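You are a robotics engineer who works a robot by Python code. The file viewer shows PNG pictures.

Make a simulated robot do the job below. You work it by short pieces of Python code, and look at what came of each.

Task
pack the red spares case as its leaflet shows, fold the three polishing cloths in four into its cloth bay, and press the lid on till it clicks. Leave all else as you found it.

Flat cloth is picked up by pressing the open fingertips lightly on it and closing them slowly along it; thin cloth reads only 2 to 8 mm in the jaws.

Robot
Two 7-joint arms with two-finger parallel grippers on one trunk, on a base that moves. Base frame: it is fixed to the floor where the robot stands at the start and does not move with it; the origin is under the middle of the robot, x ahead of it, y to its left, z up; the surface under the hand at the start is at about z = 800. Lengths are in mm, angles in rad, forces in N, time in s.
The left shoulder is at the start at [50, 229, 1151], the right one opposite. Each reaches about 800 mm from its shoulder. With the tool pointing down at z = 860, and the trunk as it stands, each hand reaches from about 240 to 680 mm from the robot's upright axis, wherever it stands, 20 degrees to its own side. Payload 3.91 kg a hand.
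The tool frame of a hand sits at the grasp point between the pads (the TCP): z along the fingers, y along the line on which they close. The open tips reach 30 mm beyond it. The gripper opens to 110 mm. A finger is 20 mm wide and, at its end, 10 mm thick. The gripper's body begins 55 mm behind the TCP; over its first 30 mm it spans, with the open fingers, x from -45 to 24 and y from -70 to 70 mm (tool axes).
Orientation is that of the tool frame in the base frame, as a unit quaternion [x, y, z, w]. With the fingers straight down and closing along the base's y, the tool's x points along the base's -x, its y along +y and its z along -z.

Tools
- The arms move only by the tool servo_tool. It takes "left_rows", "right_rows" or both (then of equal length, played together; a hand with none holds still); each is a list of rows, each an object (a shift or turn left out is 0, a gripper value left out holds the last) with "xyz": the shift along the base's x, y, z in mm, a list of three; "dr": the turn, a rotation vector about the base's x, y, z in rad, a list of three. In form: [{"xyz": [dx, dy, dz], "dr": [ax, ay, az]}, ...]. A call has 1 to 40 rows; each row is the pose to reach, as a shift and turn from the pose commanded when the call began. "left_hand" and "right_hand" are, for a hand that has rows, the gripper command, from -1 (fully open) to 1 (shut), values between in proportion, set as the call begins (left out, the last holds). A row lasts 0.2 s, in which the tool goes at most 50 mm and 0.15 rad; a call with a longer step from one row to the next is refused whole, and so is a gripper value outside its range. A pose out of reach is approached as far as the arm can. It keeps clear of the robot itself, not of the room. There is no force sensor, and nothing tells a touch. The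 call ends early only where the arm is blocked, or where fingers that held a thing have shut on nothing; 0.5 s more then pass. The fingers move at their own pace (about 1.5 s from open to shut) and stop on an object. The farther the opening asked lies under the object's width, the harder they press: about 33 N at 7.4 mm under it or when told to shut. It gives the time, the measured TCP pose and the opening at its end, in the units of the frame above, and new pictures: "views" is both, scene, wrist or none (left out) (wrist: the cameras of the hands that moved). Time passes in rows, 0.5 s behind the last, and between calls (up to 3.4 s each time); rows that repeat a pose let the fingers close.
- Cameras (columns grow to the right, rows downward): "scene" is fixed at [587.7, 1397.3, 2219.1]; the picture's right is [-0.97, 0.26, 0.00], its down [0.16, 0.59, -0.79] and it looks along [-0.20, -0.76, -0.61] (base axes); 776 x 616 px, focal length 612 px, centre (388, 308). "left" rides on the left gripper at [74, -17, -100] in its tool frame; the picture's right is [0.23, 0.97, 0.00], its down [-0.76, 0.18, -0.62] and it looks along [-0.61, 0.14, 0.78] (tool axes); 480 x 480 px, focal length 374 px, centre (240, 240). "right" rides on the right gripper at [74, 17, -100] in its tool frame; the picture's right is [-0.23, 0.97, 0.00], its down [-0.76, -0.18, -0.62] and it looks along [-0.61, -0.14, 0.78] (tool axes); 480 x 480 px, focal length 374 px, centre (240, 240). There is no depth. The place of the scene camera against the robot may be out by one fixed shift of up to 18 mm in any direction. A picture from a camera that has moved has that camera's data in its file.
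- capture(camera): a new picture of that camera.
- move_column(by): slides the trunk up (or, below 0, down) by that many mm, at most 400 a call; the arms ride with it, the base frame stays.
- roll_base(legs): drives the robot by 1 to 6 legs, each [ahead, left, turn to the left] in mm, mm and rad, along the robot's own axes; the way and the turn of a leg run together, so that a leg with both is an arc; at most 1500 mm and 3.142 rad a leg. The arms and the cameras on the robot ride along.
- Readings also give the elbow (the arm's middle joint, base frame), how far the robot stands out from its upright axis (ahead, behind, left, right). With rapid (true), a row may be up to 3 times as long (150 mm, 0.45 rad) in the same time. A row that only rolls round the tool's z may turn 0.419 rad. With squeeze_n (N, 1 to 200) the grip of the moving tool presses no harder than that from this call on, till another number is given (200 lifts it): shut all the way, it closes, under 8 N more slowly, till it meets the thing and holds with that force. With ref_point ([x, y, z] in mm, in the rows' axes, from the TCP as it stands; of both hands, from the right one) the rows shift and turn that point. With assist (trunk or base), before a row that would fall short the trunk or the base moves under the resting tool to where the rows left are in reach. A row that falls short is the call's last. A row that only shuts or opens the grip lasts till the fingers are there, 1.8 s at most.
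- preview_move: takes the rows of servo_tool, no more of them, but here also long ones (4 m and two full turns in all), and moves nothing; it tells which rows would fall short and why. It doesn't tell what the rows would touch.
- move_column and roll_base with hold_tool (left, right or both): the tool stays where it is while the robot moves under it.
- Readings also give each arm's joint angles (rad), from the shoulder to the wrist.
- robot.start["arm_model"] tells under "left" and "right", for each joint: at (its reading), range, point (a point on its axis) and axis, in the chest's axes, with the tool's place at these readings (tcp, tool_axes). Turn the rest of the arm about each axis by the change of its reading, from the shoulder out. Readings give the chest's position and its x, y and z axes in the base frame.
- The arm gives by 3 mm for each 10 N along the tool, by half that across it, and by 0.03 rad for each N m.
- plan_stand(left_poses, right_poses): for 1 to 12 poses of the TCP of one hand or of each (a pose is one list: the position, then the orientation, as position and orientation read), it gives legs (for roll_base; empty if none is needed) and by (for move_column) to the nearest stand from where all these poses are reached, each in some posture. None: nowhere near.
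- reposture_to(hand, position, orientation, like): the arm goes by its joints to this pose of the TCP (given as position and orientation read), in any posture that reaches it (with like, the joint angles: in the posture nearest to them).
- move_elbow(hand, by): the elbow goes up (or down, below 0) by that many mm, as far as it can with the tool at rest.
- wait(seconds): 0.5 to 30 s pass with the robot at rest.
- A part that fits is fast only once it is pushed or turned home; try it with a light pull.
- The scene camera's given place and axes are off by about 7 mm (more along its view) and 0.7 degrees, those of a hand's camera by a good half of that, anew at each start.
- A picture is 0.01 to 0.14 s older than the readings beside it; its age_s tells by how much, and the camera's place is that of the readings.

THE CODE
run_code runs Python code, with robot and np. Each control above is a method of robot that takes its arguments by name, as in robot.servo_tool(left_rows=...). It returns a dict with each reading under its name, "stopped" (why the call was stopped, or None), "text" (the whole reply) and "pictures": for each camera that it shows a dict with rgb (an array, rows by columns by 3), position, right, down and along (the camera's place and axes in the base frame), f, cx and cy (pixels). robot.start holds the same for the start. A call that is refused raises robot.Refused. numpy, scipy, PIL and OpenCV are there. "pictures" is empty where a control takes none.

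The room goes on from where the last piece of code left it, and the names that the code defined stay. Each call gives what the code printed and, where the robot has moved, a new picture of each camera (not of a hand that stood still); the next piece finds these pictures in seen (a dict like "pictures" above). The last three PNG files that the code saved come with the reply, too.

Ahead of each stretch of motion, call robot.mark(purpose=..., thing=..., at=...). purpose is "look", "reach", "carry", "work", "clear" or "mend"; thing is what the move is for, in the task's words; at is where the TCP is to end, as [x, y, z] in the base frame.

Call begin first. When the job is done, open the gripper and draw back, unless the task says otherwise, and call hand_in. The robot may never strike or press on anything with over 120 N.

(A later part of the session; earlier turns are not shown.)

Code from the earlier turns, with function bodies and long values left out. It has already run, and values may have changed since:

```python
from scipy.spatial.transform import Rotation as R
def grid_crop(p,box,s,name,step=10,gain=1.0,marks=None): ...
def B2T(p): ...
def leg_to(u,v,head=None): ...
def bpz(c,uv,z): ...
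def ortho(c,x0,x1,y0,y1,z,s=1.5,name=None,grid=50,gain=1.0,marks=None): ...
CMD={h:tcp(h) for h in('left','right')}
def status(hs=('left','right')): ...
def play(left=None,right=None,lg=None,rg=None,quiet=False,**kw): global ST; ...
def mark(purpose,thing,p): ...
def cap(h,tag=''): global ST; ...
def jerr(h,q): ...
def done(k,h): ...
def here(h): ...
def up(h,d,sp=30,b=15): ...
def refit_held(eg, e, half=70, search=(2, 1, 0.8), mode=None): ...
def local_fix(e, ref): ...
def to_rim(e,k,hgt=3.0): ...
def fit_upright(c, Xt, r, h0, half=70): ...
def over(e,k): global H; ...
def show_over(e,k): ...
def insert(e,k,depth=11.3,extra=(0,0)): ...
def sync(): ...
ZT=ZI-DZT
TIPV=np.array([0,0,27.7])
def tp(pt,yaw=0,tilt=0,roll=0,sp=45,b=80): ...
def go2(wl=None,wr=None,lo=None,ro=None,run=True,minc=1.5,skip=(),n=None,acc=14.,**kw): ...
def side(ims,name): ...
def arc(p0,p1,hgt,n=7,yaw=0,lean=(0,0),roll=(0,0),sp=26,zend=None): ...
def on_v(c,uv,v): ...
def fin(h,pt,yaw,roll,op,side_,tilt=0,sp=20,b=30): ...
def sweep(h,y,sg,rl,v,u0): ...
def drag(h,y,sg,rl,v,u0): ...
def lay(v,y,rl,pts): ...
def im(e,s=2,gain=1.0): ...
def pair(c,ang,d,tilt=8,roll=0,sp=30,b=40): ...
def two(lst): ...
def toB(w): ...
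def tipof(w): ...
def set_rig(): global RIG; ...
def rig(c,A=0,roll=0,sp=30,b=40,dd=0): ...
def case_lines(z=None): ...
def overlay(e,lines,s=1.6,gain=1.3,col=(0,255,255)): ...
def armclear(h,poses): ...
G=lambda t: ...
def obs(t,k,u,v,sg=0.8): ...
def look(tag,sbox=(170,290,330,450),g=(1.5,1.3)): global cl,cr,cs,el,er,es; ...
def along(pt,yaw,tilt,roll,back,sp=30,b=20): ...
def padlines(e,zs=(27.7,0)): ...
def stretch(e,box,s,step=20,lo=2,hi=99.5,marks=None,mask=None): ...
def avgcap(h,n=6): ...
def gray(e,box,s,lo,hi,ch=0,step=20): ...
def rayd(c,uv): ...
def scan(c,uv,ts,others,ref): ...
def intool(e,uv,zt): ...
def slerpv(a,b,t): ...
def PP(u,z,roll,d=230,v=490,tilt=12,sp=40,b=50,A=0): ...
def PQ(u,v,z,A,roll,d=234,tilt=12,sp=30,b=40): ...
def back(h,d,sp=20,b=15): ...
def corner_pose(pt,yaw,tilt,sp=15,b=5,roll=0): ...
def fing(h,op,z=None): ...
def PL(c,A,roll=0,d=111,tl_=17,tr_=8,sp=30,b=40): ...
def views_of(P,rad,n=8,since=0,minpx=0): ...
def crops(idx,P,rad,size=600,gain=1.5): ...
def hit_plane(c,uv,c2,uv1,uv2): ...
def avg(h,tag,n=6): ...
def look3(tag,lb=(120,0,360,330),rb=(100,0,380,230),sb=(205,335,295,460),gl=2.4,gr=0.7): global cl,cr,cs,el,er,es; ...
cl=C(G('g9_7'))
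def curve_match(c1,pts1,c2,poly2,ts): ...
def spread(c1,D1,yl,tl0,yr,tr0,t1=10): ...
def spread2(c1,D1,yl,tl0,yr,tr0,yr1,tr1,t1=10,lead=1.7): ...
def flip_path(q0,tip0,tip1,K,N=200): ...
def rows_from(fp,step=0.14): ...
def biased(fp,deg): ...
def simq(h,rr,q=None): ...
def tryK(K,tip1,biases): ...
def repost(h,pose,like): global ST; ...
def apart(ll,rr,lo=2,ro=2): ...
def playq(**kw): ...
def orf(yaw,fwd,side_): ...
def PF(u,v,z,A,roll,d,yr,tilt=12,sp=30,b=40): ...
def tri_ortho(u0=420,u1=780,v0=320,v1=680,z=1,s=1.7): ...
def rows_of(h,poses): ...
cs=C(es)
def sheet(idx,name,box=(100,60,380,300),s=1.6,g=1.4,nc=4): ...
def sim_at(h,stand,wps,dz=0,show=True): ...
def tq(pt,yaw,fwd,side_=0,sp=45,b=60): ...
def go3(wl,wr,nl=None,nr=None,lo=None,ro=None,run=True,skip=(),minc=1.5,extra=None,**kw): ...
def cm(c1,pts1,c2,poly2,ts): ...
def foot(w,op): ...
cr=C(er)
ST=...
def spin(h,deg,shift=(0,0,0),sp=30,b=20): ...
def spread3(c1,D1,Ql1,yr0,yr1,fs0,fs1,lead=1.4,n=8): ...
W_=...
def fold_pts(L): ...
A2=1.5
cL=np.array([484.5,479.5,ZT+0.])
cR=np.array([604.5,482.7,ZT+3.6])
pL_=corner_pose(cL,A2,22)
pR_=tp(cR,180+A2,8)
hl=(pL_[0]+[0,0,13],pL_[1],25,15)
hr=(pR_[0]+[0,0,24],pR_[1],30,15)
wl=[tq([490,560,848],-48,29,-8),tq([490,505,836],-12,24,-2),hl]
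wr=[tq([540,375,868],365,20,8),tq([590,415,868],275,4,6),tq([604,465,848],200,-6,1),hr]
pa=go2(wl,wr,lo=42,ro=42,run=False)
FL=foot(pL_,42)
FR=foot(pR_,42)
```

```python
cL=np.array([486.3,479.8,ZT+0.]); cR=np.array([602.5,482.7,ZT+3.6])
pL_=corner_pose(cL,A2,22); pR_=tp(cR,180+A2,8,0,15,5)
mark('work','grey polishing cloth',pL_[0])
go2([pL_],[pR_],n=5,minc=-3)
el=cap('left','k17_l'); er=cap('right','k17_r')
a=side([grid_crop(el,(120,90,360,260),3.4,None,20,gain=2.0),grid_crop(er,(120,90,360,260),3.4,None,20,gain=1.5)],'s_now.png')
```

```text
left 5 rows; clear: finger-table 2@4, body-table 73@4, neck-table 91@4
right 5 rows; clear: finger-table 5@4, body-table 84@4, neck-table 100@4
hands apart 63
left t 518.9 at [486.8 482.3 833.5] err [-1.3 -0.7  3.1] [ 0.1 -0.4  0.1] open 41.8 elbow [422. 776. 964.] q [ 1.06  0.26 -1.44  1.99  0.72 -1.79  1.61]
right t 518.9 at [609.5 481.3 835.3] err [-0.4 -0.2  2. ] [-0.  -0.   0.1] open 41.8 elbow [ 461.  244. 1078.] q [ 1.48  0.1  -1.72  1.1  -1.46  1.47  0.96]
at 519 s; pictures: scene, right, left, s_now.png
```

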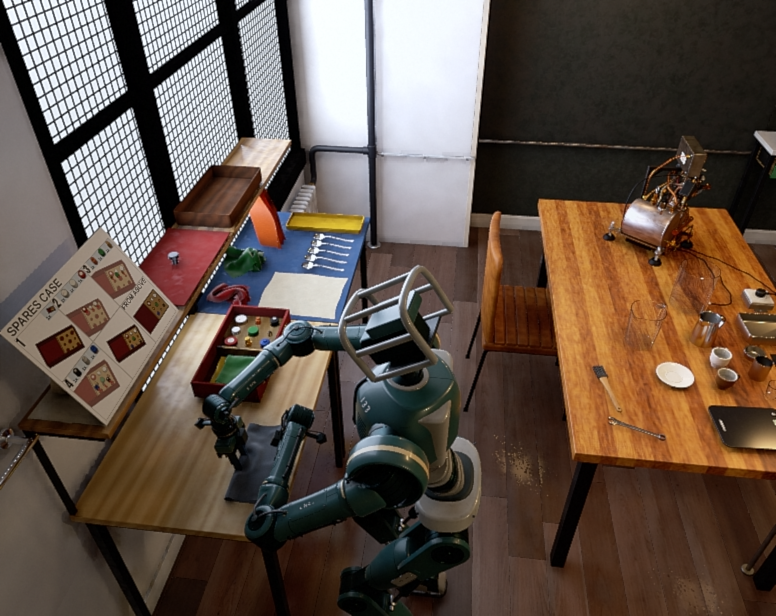

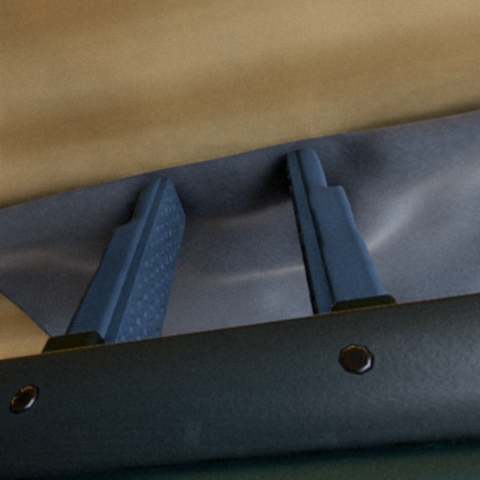

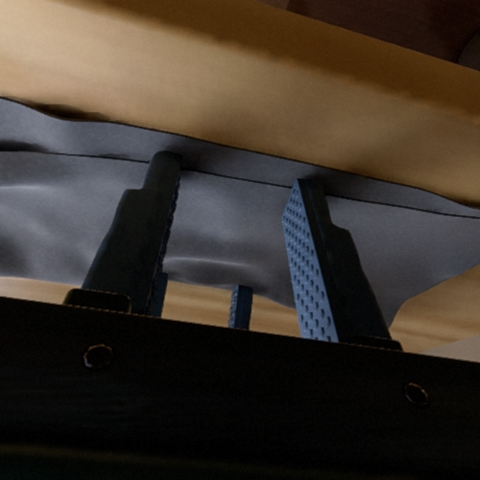

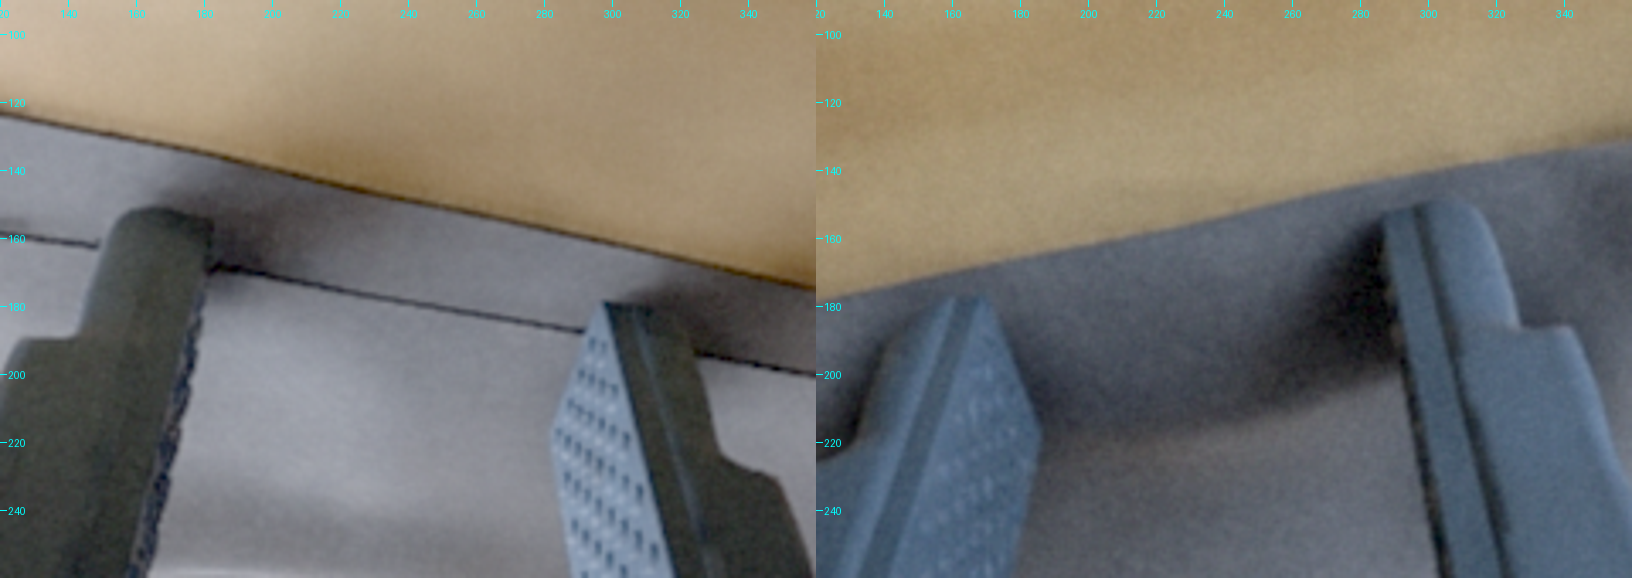

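```python
play(left=[CMD['left']]*2,right=[CMD['right']]*2,lg=29,rg=29,squeeze_n=25)
el=cap('left','k18_l'); er=cap('right','k18_r')
a=side([grid_crop(el,(120,90,360,260),3.4,None,20,gain=2.0),grid_crop(er,(120,90,360,260),3.4,None,20,gain=1.5)],'s_now.png')
```

```text
left t 519.9 at [487.5 482.5 833.6] err [-0.6 -0.5  3.2] [ 0.1 -0.3  0.3] open 28.4 elbow [421. 776. 964.] q [ 1.06  0.26 -1.44  1.99  0.72 -1.79  1.61]
right t 519.9 at [609.2 481.8 835.6] err [-0.7  0.3  2.3] [ 0.2 -0.3 -0. ] open 28.4 elbow [ 461.  243. 1078.] q [ 1.48  0.11 -1.72  1.11 -1.47  1.46  0.97]
at 520 s; pictures: scene, right, left, s_now.png
```

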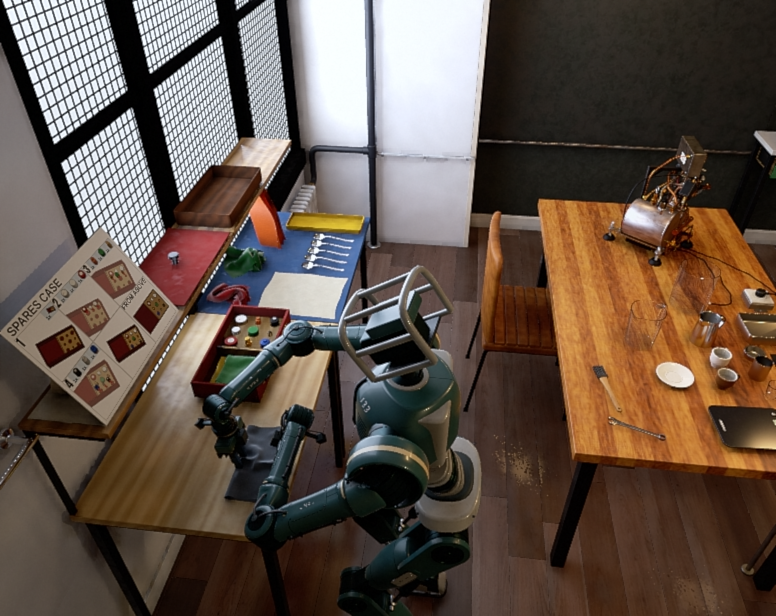

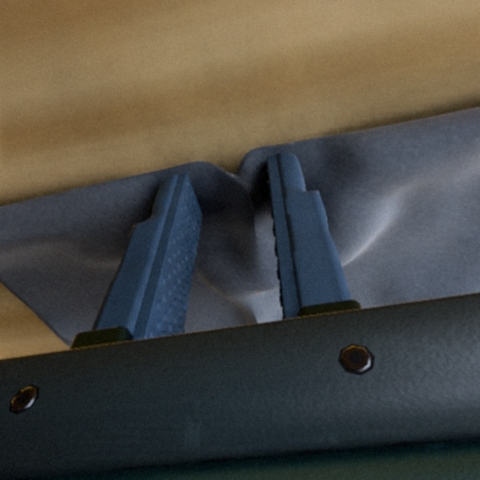

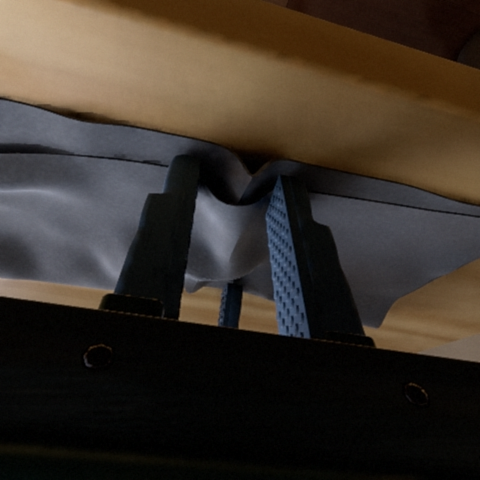

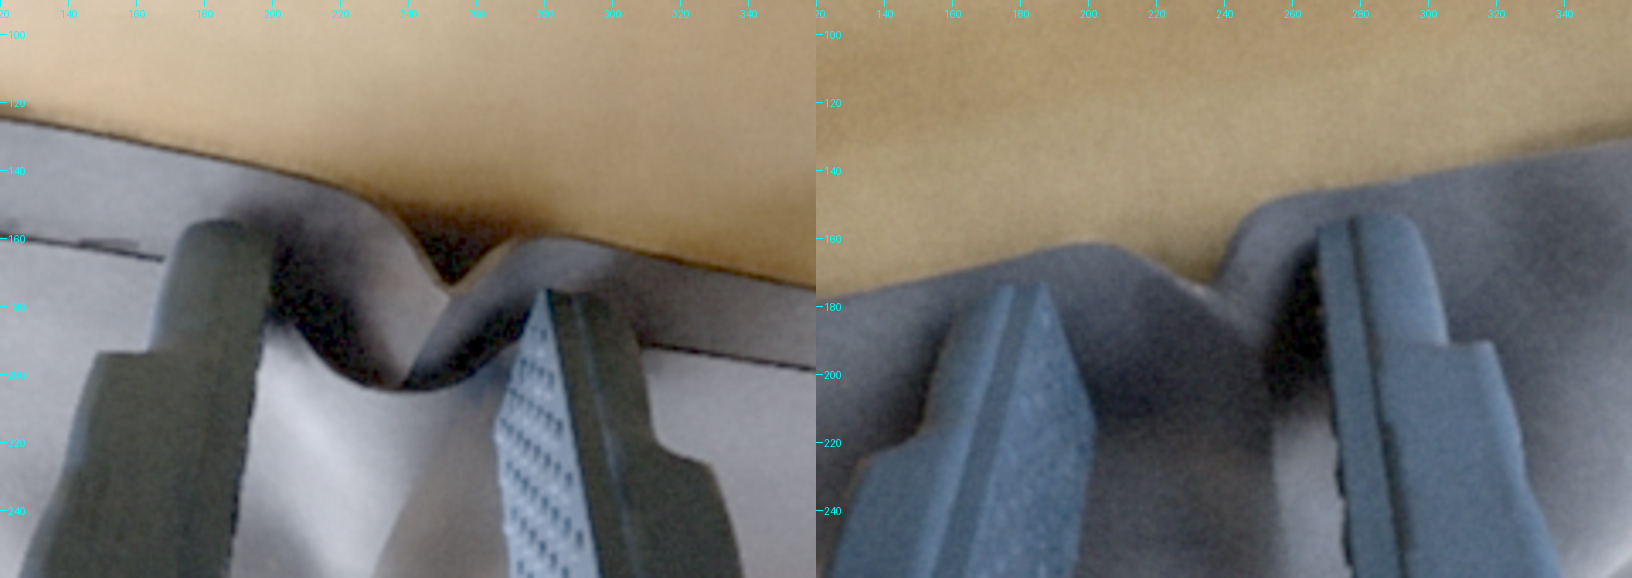

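```python
play(left=[CMD['left']]*2,right=[CMD['right']]*2,lg=0,rg=0,squeeze_n=25)
tl_,tr__=tipof(here('left')),tipof(here('right')); print(tl_.round(1),tr__.round(1),np.linalg.norm(tl_-tr__))
c_=(tl_+tr__)/2; D_=np.linalg.norm((tl_-tr__)[:2])
assert ST['left_opening']>2.6 and ST['right_opening']>2.6
W_=[PL([c_[0],c_[1],ZT+25],91.5,0,d=D_,tl_=21,tr_=8,sp=18,b=10),PL([c_[0],c_[1],ZT+150],91.5,0,d=D_+1,tl_=17,tr_=8,sp=25)]
wl,wr=two(W_)
mark('work','grey polishing cloth',wl[-1][0])
go2(wl,wr,minc=-3,n=10)
look('k19',(215,380,315,500),g=(1.8,1.4))
```

```text
left t 521.7 at [487.8 482.5 833.6] err [-0.3 -0.5  3.2] [-0.2 -0.2  0.2] open 8.3 elbow [421. 777. 963.] q [ 1.06  0.27 -1.44  1.99  0.71 -1.78  1.61]
right t 521.7 at [608.9 481.2 835.5] err [-1.  -0.3  2.2] [ 0.2 -0.2 -0.1] open 2.2 elbow [ 462.  242. 1078.] q [ 1.48  0.11 -1.72  1.12 -1.47  1.46  0.97]
[495.6 480.  805.3] [602.5 482.7 805.2] 106.96445075813558
Traceback (most recent call last):
  File "code321", line 5, in <module>
    assert ST['left_opening']>2.6 and ST['right_opening']>2.6
           ^^^^^^^^^^^^^^^^^^^^^^^^^^^^^^^^^^^^^^^^^^^^^^^^^^
AssertionError
at 522 s; pictures: scene, right, left
```

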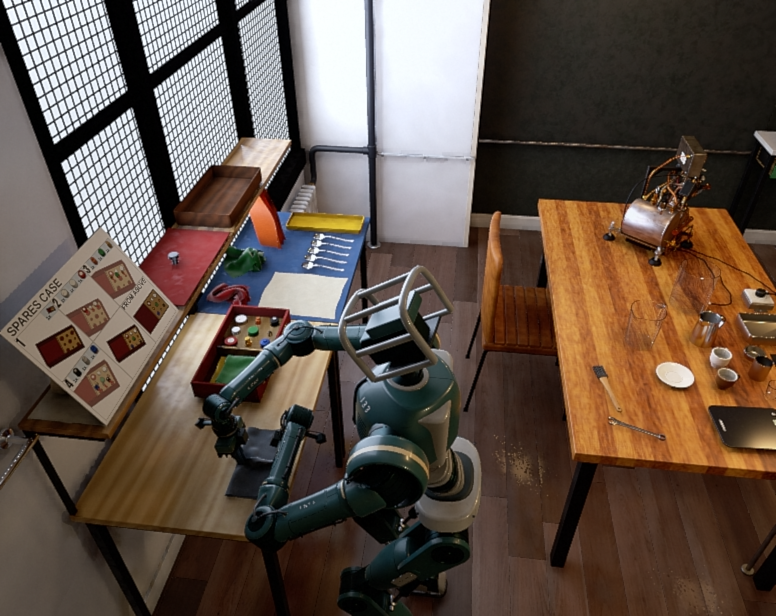

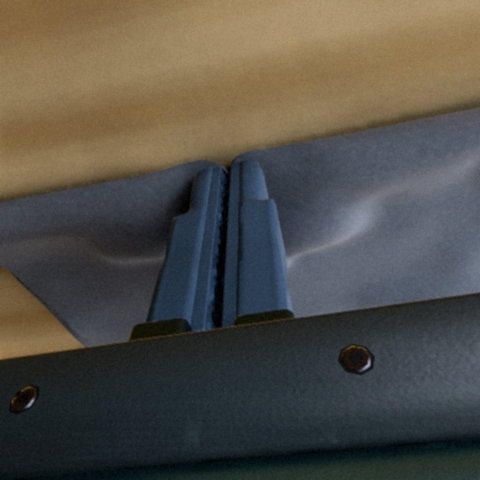

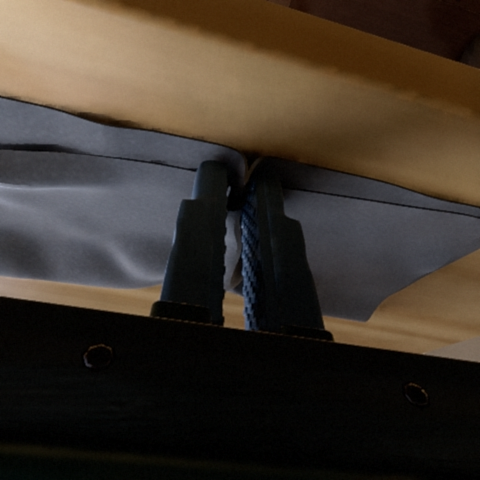

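```python
el=cap('left','k19_l'); er=cap('right','k19_r'); status()
a=side([grid_crop(el,(170,120,310,270),6,None,10,gain=2.4),grid_crop(er,(160,120,300,270),6,None,10,gain=1.8)],'s_now.png')
sheet([363,364,366,367],'w_now.png',box=(160,120,310,270),s=3,g=1.7)
```

```text
left t 521.7 at [487.8 482.5 833.6] err [-0.3 -0.5  3.2] [-0.2 -0.2  0.2] open 8.3 elbow [421. 777. 963.] q [ 1.06  0.27 -1.44  1.99  0.71 -1.78  1.61]
right t 521.7 at [608.9 481.2 835.5] err [-1.  -0.3  2.2] [ 0.2 -0.2 -0.1] open 2.2 elbow [ 462.  242. 1078.] q [ 1.48  0.11 -1.72  1.12 -1.47  1.46  0.97]
at 522 s; pictures: s_now.png, w_now.png
```

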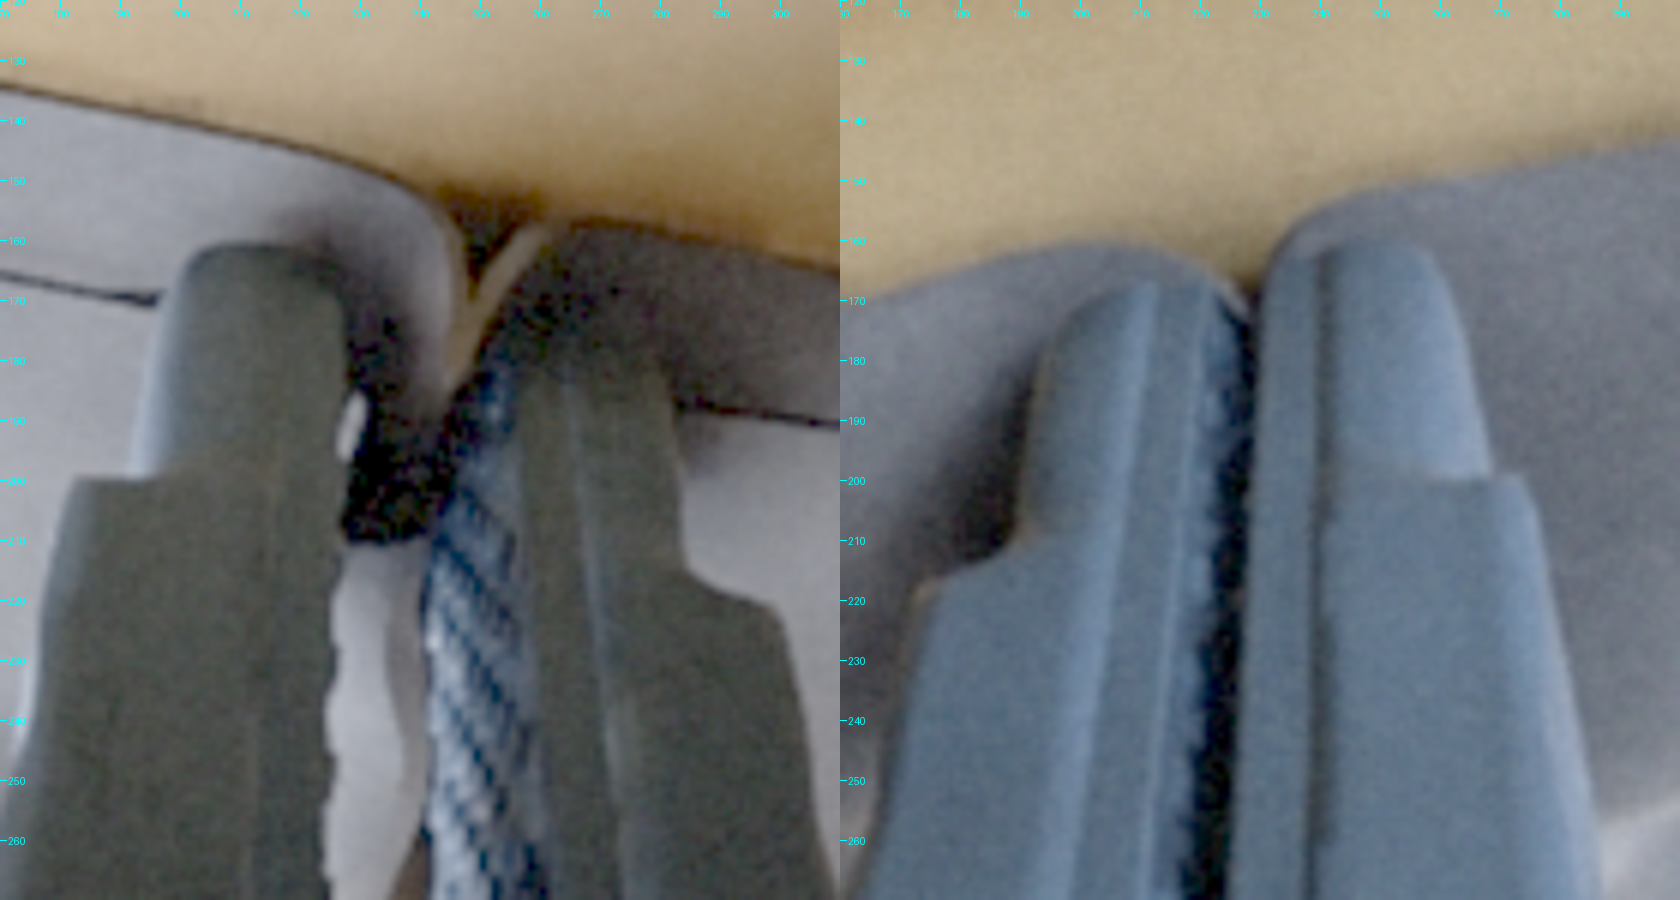

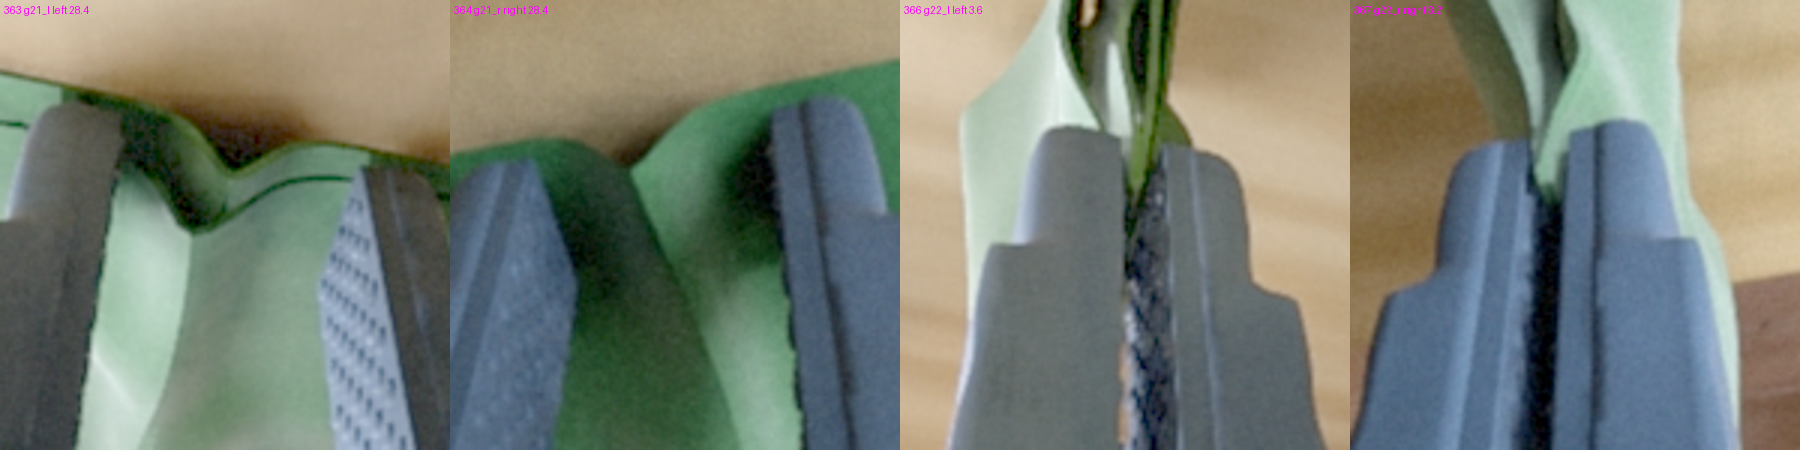

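```python
p,Q=CMD['left']
play(left=[(p+[0,0,1.5],Q)]*3,lg=0,squeeze_n=60)
el=cap('left','k20_l')
grid_crop(el,(170,120,310,270),6,'s_now.png',10,gain=2.4)
```

```text
left t 522.4 at [487.7 482.5 833.6] err [-0.4 -0.5  1.7] [-0.2 -0.3  0.2] open 8.3 elbow [421. 777. 963.] q [ 1.06  0.26 -1.44  1.99  0.71 -1.78  1.61]
at 522 s; pictures: scene, s_now.png
```

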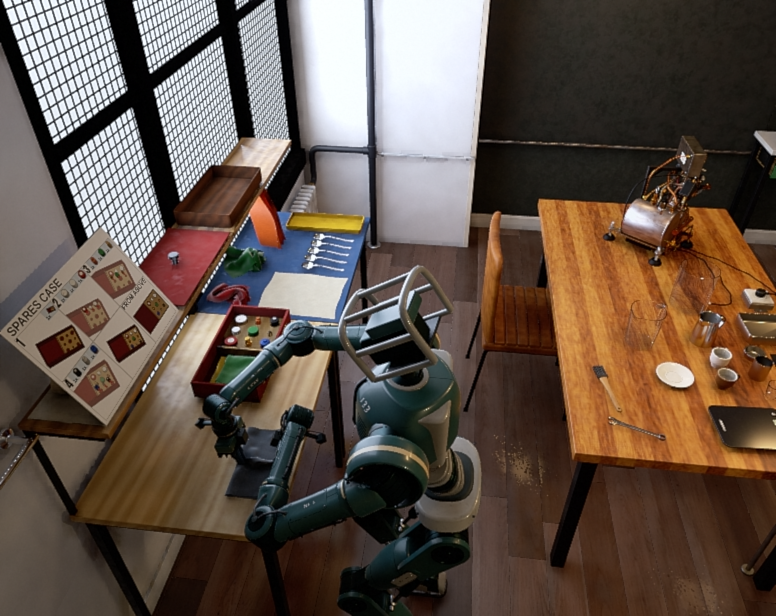

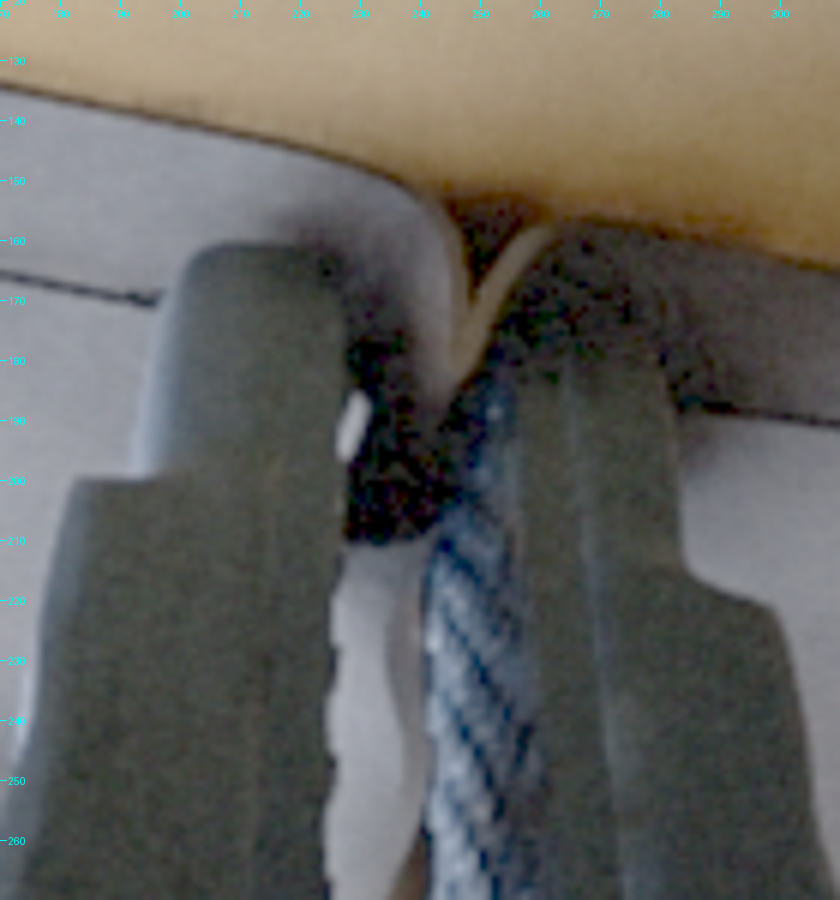

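```python
p,Q=CMD['left']
mark('mend','grey polishing cloth',p+[0,-4,-1.5])
play(left=[(p+[0,0,3],Q),(p+[0,0,7],Q)],lg=22,quiet=True)
cL2=np.array([487.8,475.8,ZT+0.]); pL2=corner_pose(cL2,A2,17)
go2([(pL2[0]+[0,0,7],pL2[1],10,3),pL2],None,minc=-3,n=5)
el=cap('left','k21_l')
grid_crop(el,(150,110,330,270),5,'s_now.png',10,gain=2.4)
```

```text
left 5 rows; clear: finger-table 2@4, body-table 77@4, neck-table 94@4
hands apart 54
left t 525.0 at [492.2 478.6 833.8] err [-0.  -0.4  3.5] [-0.1 -0.4  0.3] open 22.3 elbow [422. 771. 963.] q [ 1.06  0.25 -1.39  1.92  0.8  -1.78  1.56]
at 525 s; pictures: scene, left, s_now.png
```

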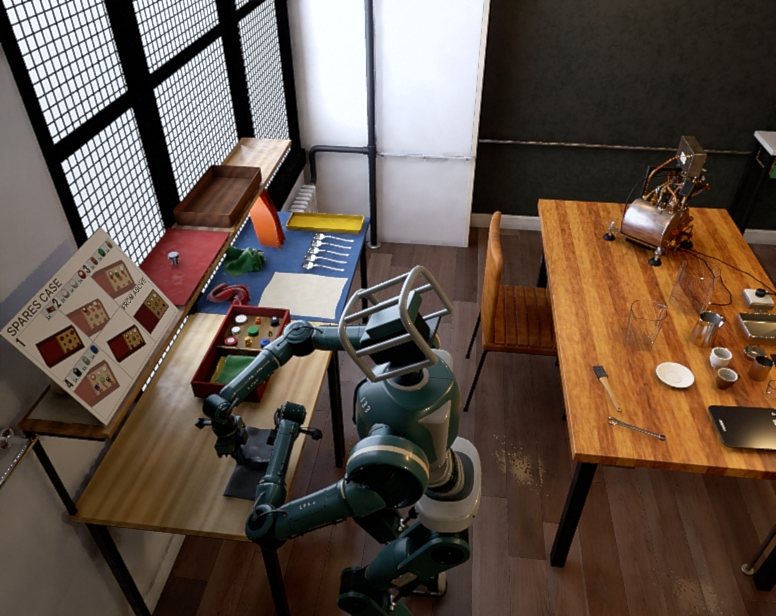

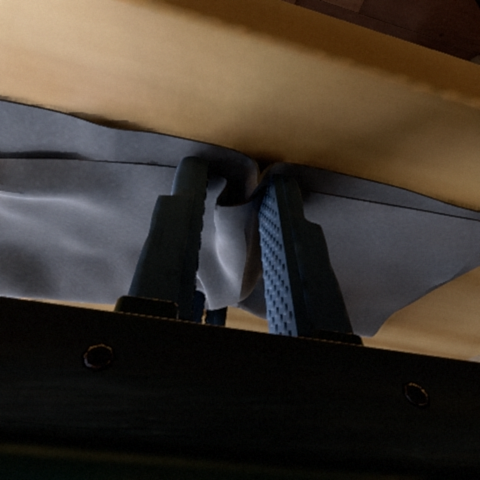

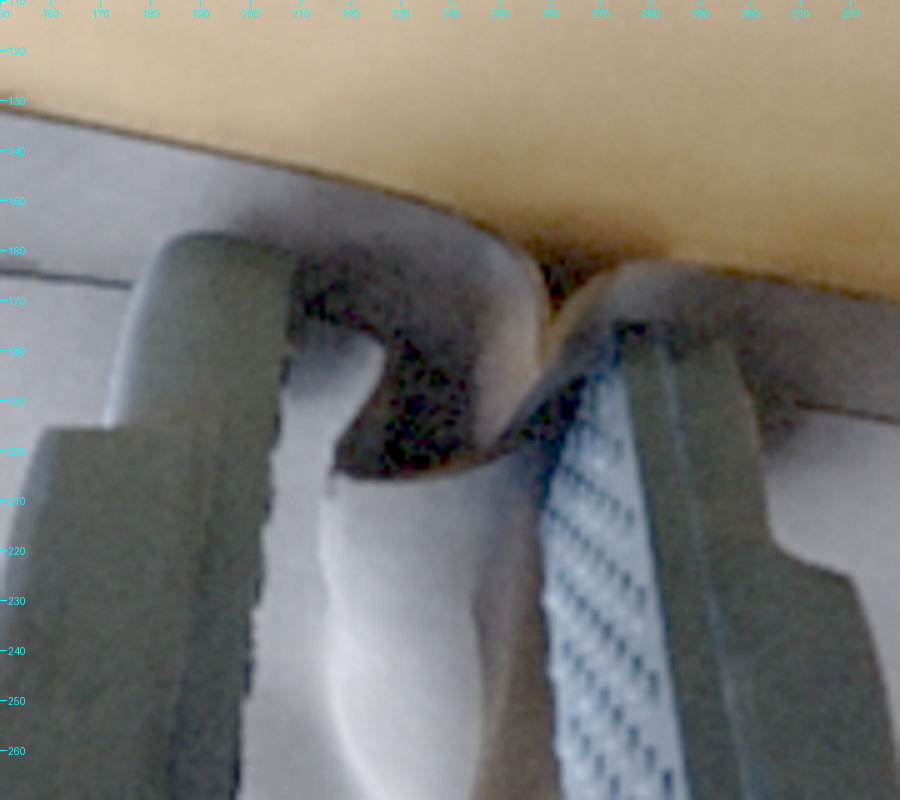

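```python
play(left=[CMD['left']]*2,lg=0,squeeze_n=60)
el=cap('left','k22_l')
grid_crop(el,(150,110,330,270),5,'s_now.png',10,gain=2.4)
```

```text
left t 526.6 at [492.7 479.1 833.6] err [0.4 0.1 3.3] [-0.2 -0.1  0.4] open 3.2 elbow [421. 772. 962.] q [ 1.06  0.25 -1.39  1.92  0.8  -1.78  1.56]
at 527 s; pictures: scene, left, s_now.png
```

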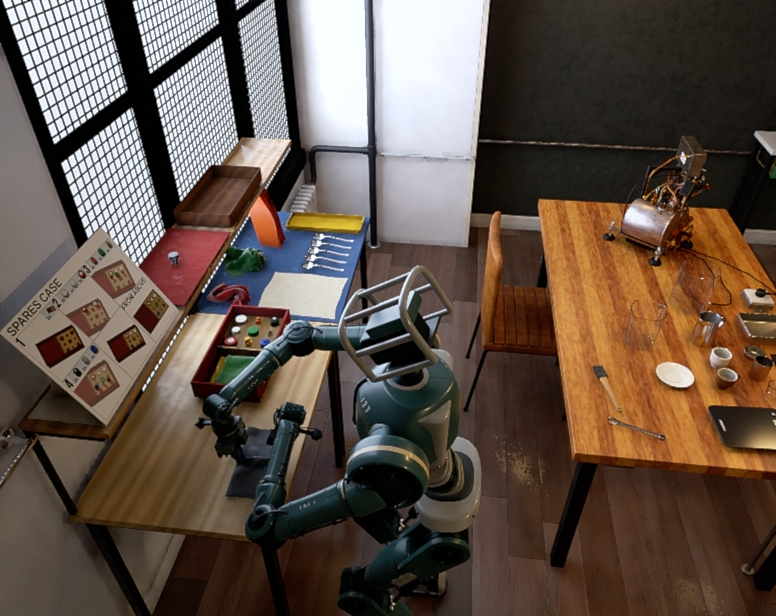

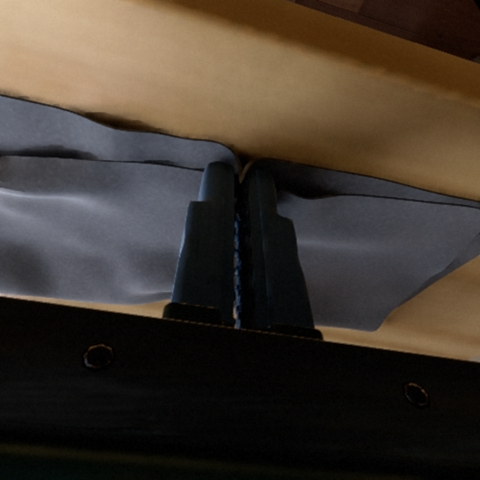

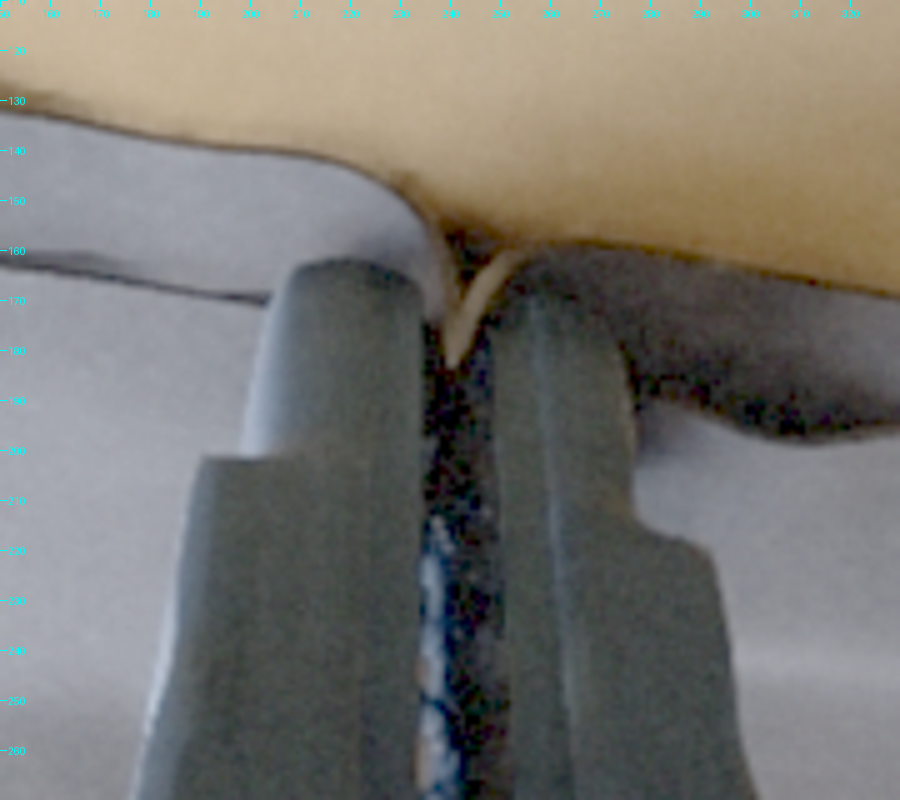

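```python
tl_,tr__=tipof(here('left')),tipof(here('right')); print(tl_.round(1),tr__.round(1))
c_=(tl_+tr__)/2; D_=np.linalg.norm((tl_-tr__)[:2]); A3=90+np.degrees(np.arctan2(tr__[1]-tl_[1],tr__[0]-tl_[0])); print(D_,A3)
W_=[PL([c_[0],c_[1],ZT+25],A3,0,d=D_,tl_=17,tr_=8,sp=18,b=10),PL([c_[0],c_[1],ZT+150],A3,0,d=D_+2,tl_=17,tr_=8,sp=25)]
wl,wr=two(W_)
mark('work','grey polishing cloth',wl[-1][0])
go2(wl,wr,minc=-3,n=10,squeeze_n=25)
look('k23',(215,380,315,500),g=(1.8,1.4))
```

```text
[497.4 476.1 804.5] [602.5 482.7 805.2]
105.35030110509135 93.61889225219349
left 10 rows; clear: finger-table 10@0, body-table 84@0, neck-table 102@0
right 10 rows; clear: finger-table 12@0, cam-shelf 71@9, body-table 92@0
hands apart 54
left t 529.1 at [491.3 478.2 977.2] err [ 0.6 -0.1 -0.7] [-0.3 -0.2 -0.1] open 3.2 elbow [ 459.  772. 1122.] q [ 1.61  0.25 -1.44  1.96  1.36 -1.74  1.75]
right t 529.1 at [610.4 481.9 980.2] err [-0.  -0.   0.2] [ 0.2  0.1 -0.1] open 2.2 elbow [ 459.  240. 1154.] q [ 1.72  0.12 -1.62  1.12 -1.3   1.69  0.95]
at 530 s; pictures: scene, right, left, w_now.png, s_now.png
```

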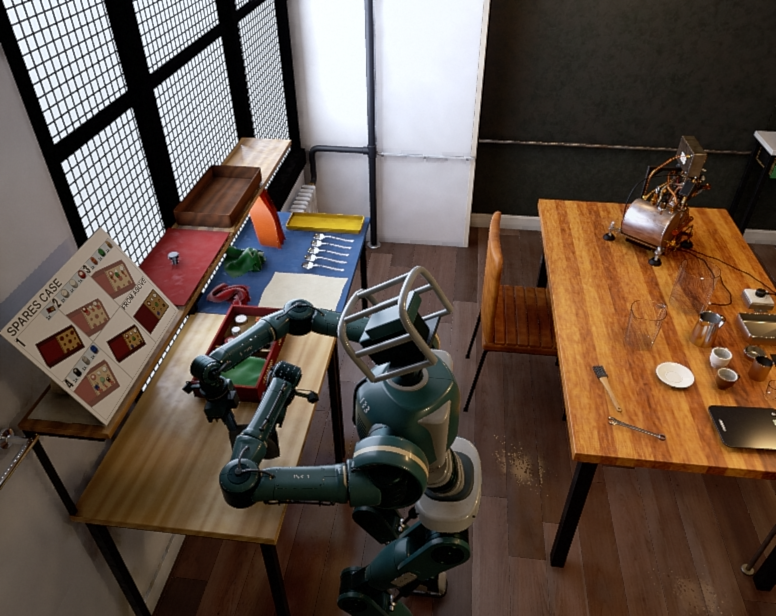

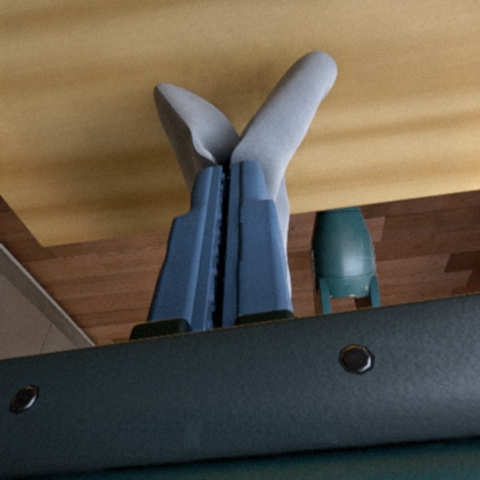

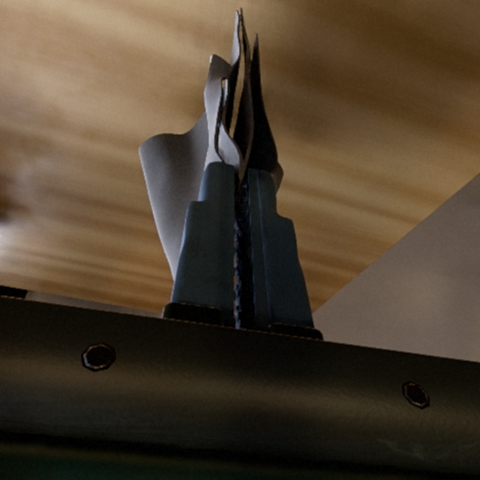

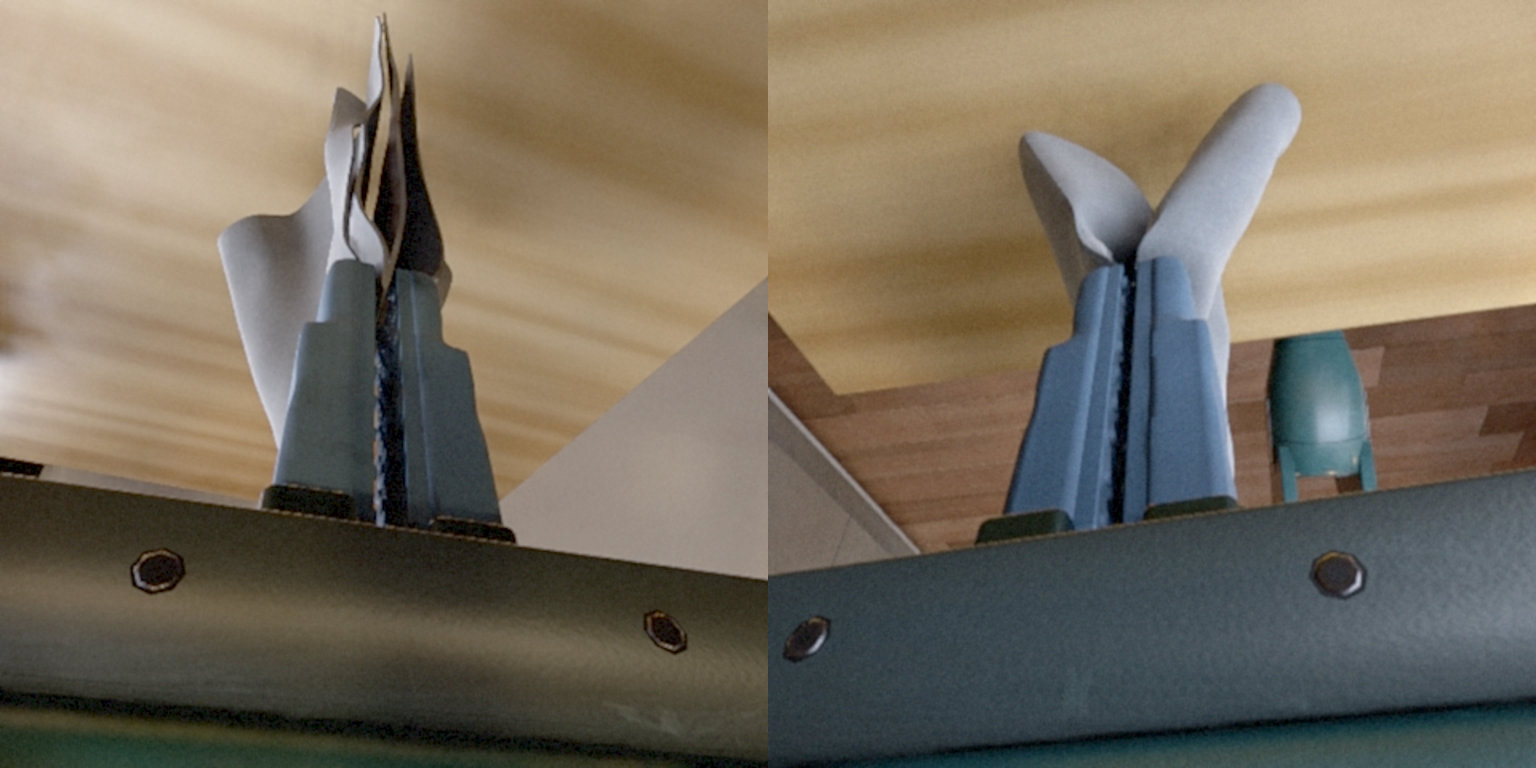

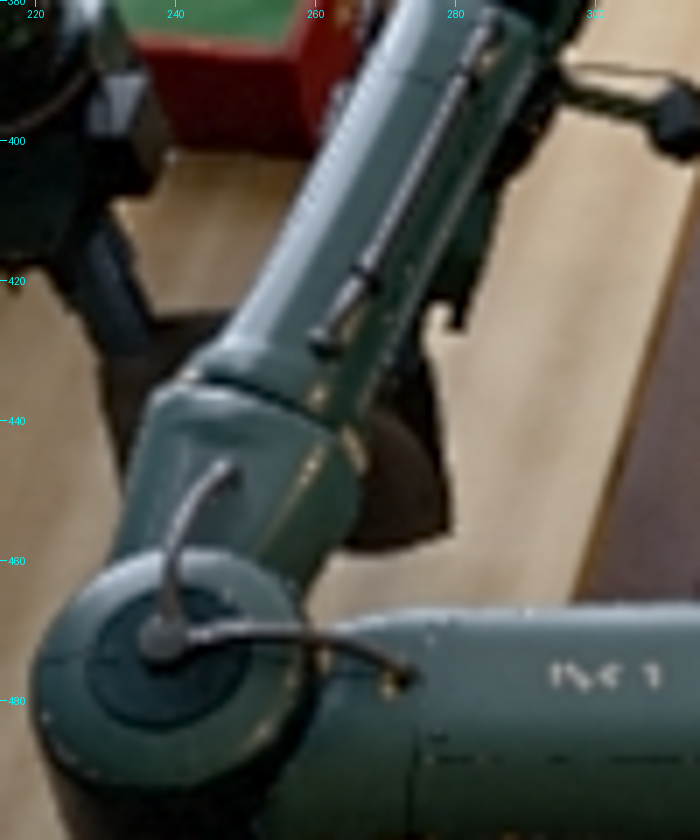

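```python
DG=D_+2; z_=ZT+150
W_=[PL([522,477,z_],62,0,d=DG),PL([482,480,z_],28,0,d=DG),PL([457,483,z_],0,0,d=DG)]
wl,wr=two(W_)
pa=go2(wl,wr,run=False); armclear('left',pa['left']); armclear('right',pa['right'])
print(np.round([np.linalg.norm(tipof(a)-tipof(b)) for a,b in zip(pa['left'],pa['right'])]))
sheet([366,367,369,370,372,373,375,376],'w_now.png',box=(0,0,480,340),s=0.95,g=1.3)
```

```text
left 20 rows; clear: finger-table 149@8, body-table 224@4, cam-table 232@19
right 20 rows; clear: cam-shelf 73@0, cam-leaflet 100@0, wrist-shelf 104@0
hands apart 50
every row is in reach
left arm clear 271 @ 19 ik err 0.3 q end [ 1.5   0.67 -1.31  2.14  1.66 -1.49 -0.09] elbow [ 409.  893. 1094.]
right arm clear 94 @ 0 ik err 4.0 q end [ 1.95  0.57 -1.77  2.08 -1.27  1.29  3.  ] elbow [ 406.  105. 1204.]
[107. 105. 104. 104. 105. 107. 107. 107. 105. 105. 105. 106. 108. 108. 107. 107. 107. 107. 109. 110.]
at 530 s; pictures: scene, w_now.png
```

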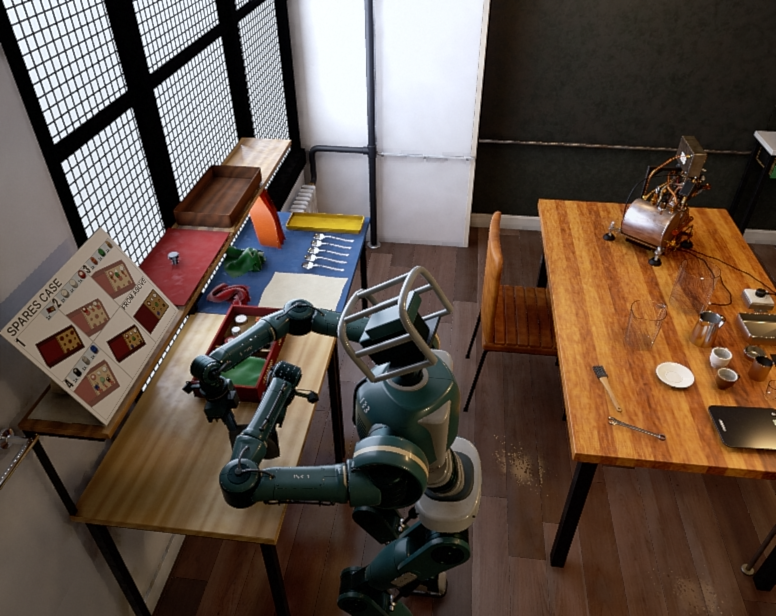

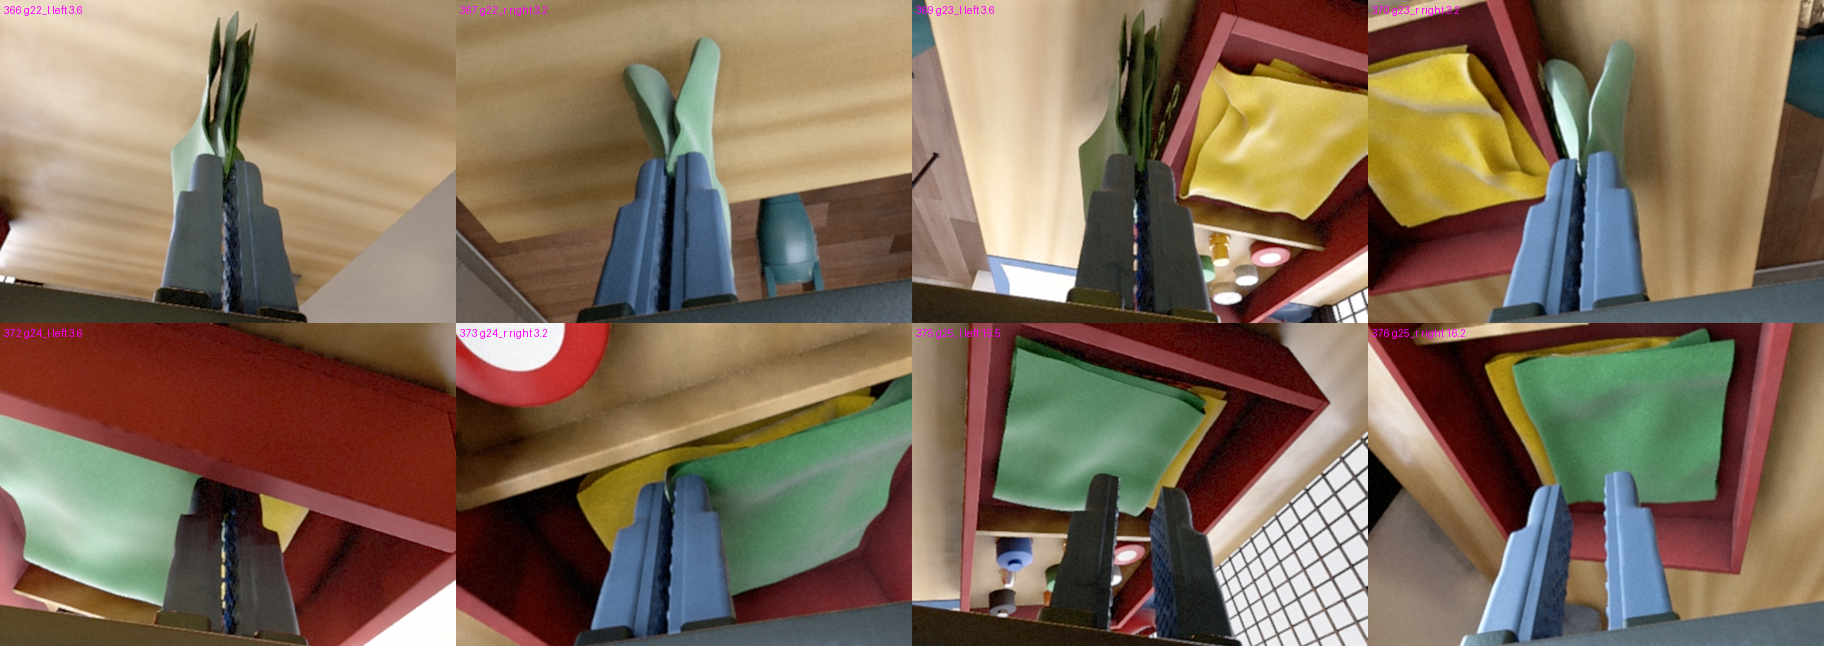

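```python
def PL2(c,A,roll=0,d=111,tl_=17,tr_=8,dy=0,sp=30,b=40):
    l,r=PL(c,A,roll,d,tl_,tr_,sp,b); Q=r[1]@R.from_euler('z',-dy,degrees=True).as_matrix(); return l,(tipof(r)-Q@np.array(TIPV),Q,sp,b)
W_=[PL2([522,477,z_],62,0,d=DG,dy=2),PL2([482,480,z_],28,0,d=DG,dy=7),PL2([457,483,z_],0,0,d=DG,dy=13)]
wl,wr=two(W_); print(np.round(wr[-1][1],2))
pa=go2(wl,wr,run=False); armclear('right',pa['right'])
if simq('right',pa['right'])[-1][0][6]<2.9:
    mark('carry','grey polishing cloth',wl[-1][0])
    go2(wl,wr)
    mark('carry','grey polishing cloth',wl[-1][0]+[123,-327,0])
    ST=robot.roll_base(legs=[leg_to(226,158)]); sync(); print(ST['stopped']); status()
    print(B2T([*ST['robot x, y, heading'][:2],0]), tipof(here('left')).round(0),tipof(here('right')).round(0))
    look('k24',(180,300,320,420),g=(1.6,1.3))
```

```text
[[ 0.22 -0.97  0.  ]
 [-0.96 -0.22  0.14]
 [-0.14 -0.03 -0.99]]
left 20 rows; clear: finger-table 149@8, body-table 224@4, cam-table 232@19
right 20 rows; clear: cam-shelf 72@0, cam-leaflet 100@0, wrist-shelf 103@0
hands apart 40
every row is in reach
right arm clear 94 @ 0 ik err 0.3 q end [ 1.87  0.58 -1.68  2.08 -1.31  1.36  2.82] elbow [ 411.  102. 1185.]
left 20 rows; clear: finger-table 149@8, body-table 224@4, cam-table 232@19
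right 20 rows; clear: cam-shelf 72@0, cam-leaflet 100@0, wrist-shelf 103@0
hands apart 40
left t 533.9 at [459.9 547.7 976.8] err [ 0.7  0.1 -0.8] [-0.3  0.1  0.4] open 3.2 elbow [ 409.  893. 1093.] q [ 1.49  0.67 -1.3   2.14  1.66 -1.49 -0.09]
right t 533.9 at [459.4 425.4 979.7] err [-0.5 -0.4 -0.2] [ 0.1 -0.2  0.3] open 2.2 elbow [ 411.  102. 1181.] q [ 1.86  0.59 -1.67  2.08 -1.32  1.36  2.81]
None
left t 537.5 at [585.8 228.5 976.8] err [0. 0. 0.] [0. 0. 0.] open 3.2 elbow [ 536.  573. 1093.] q [ 1.49  0.67 -1.31  2.13  1.66 -1.49 -0.09]
right t 537.5 at [584.8 106.7 979.9] err [0. 0. 0.] [0. 0. 0.] open 2.2 elbow [ 535. -218. 1182.] q [ 1.86  0.59 -1.67  2.08 -1.32  1.36  2.82]
[228.49563703 168.35006343   0.        ] [583. 218. 951.] [582. 110. 952.]
at 538 s; pictures: scene, right, left, w_now.png, s_now.png
```

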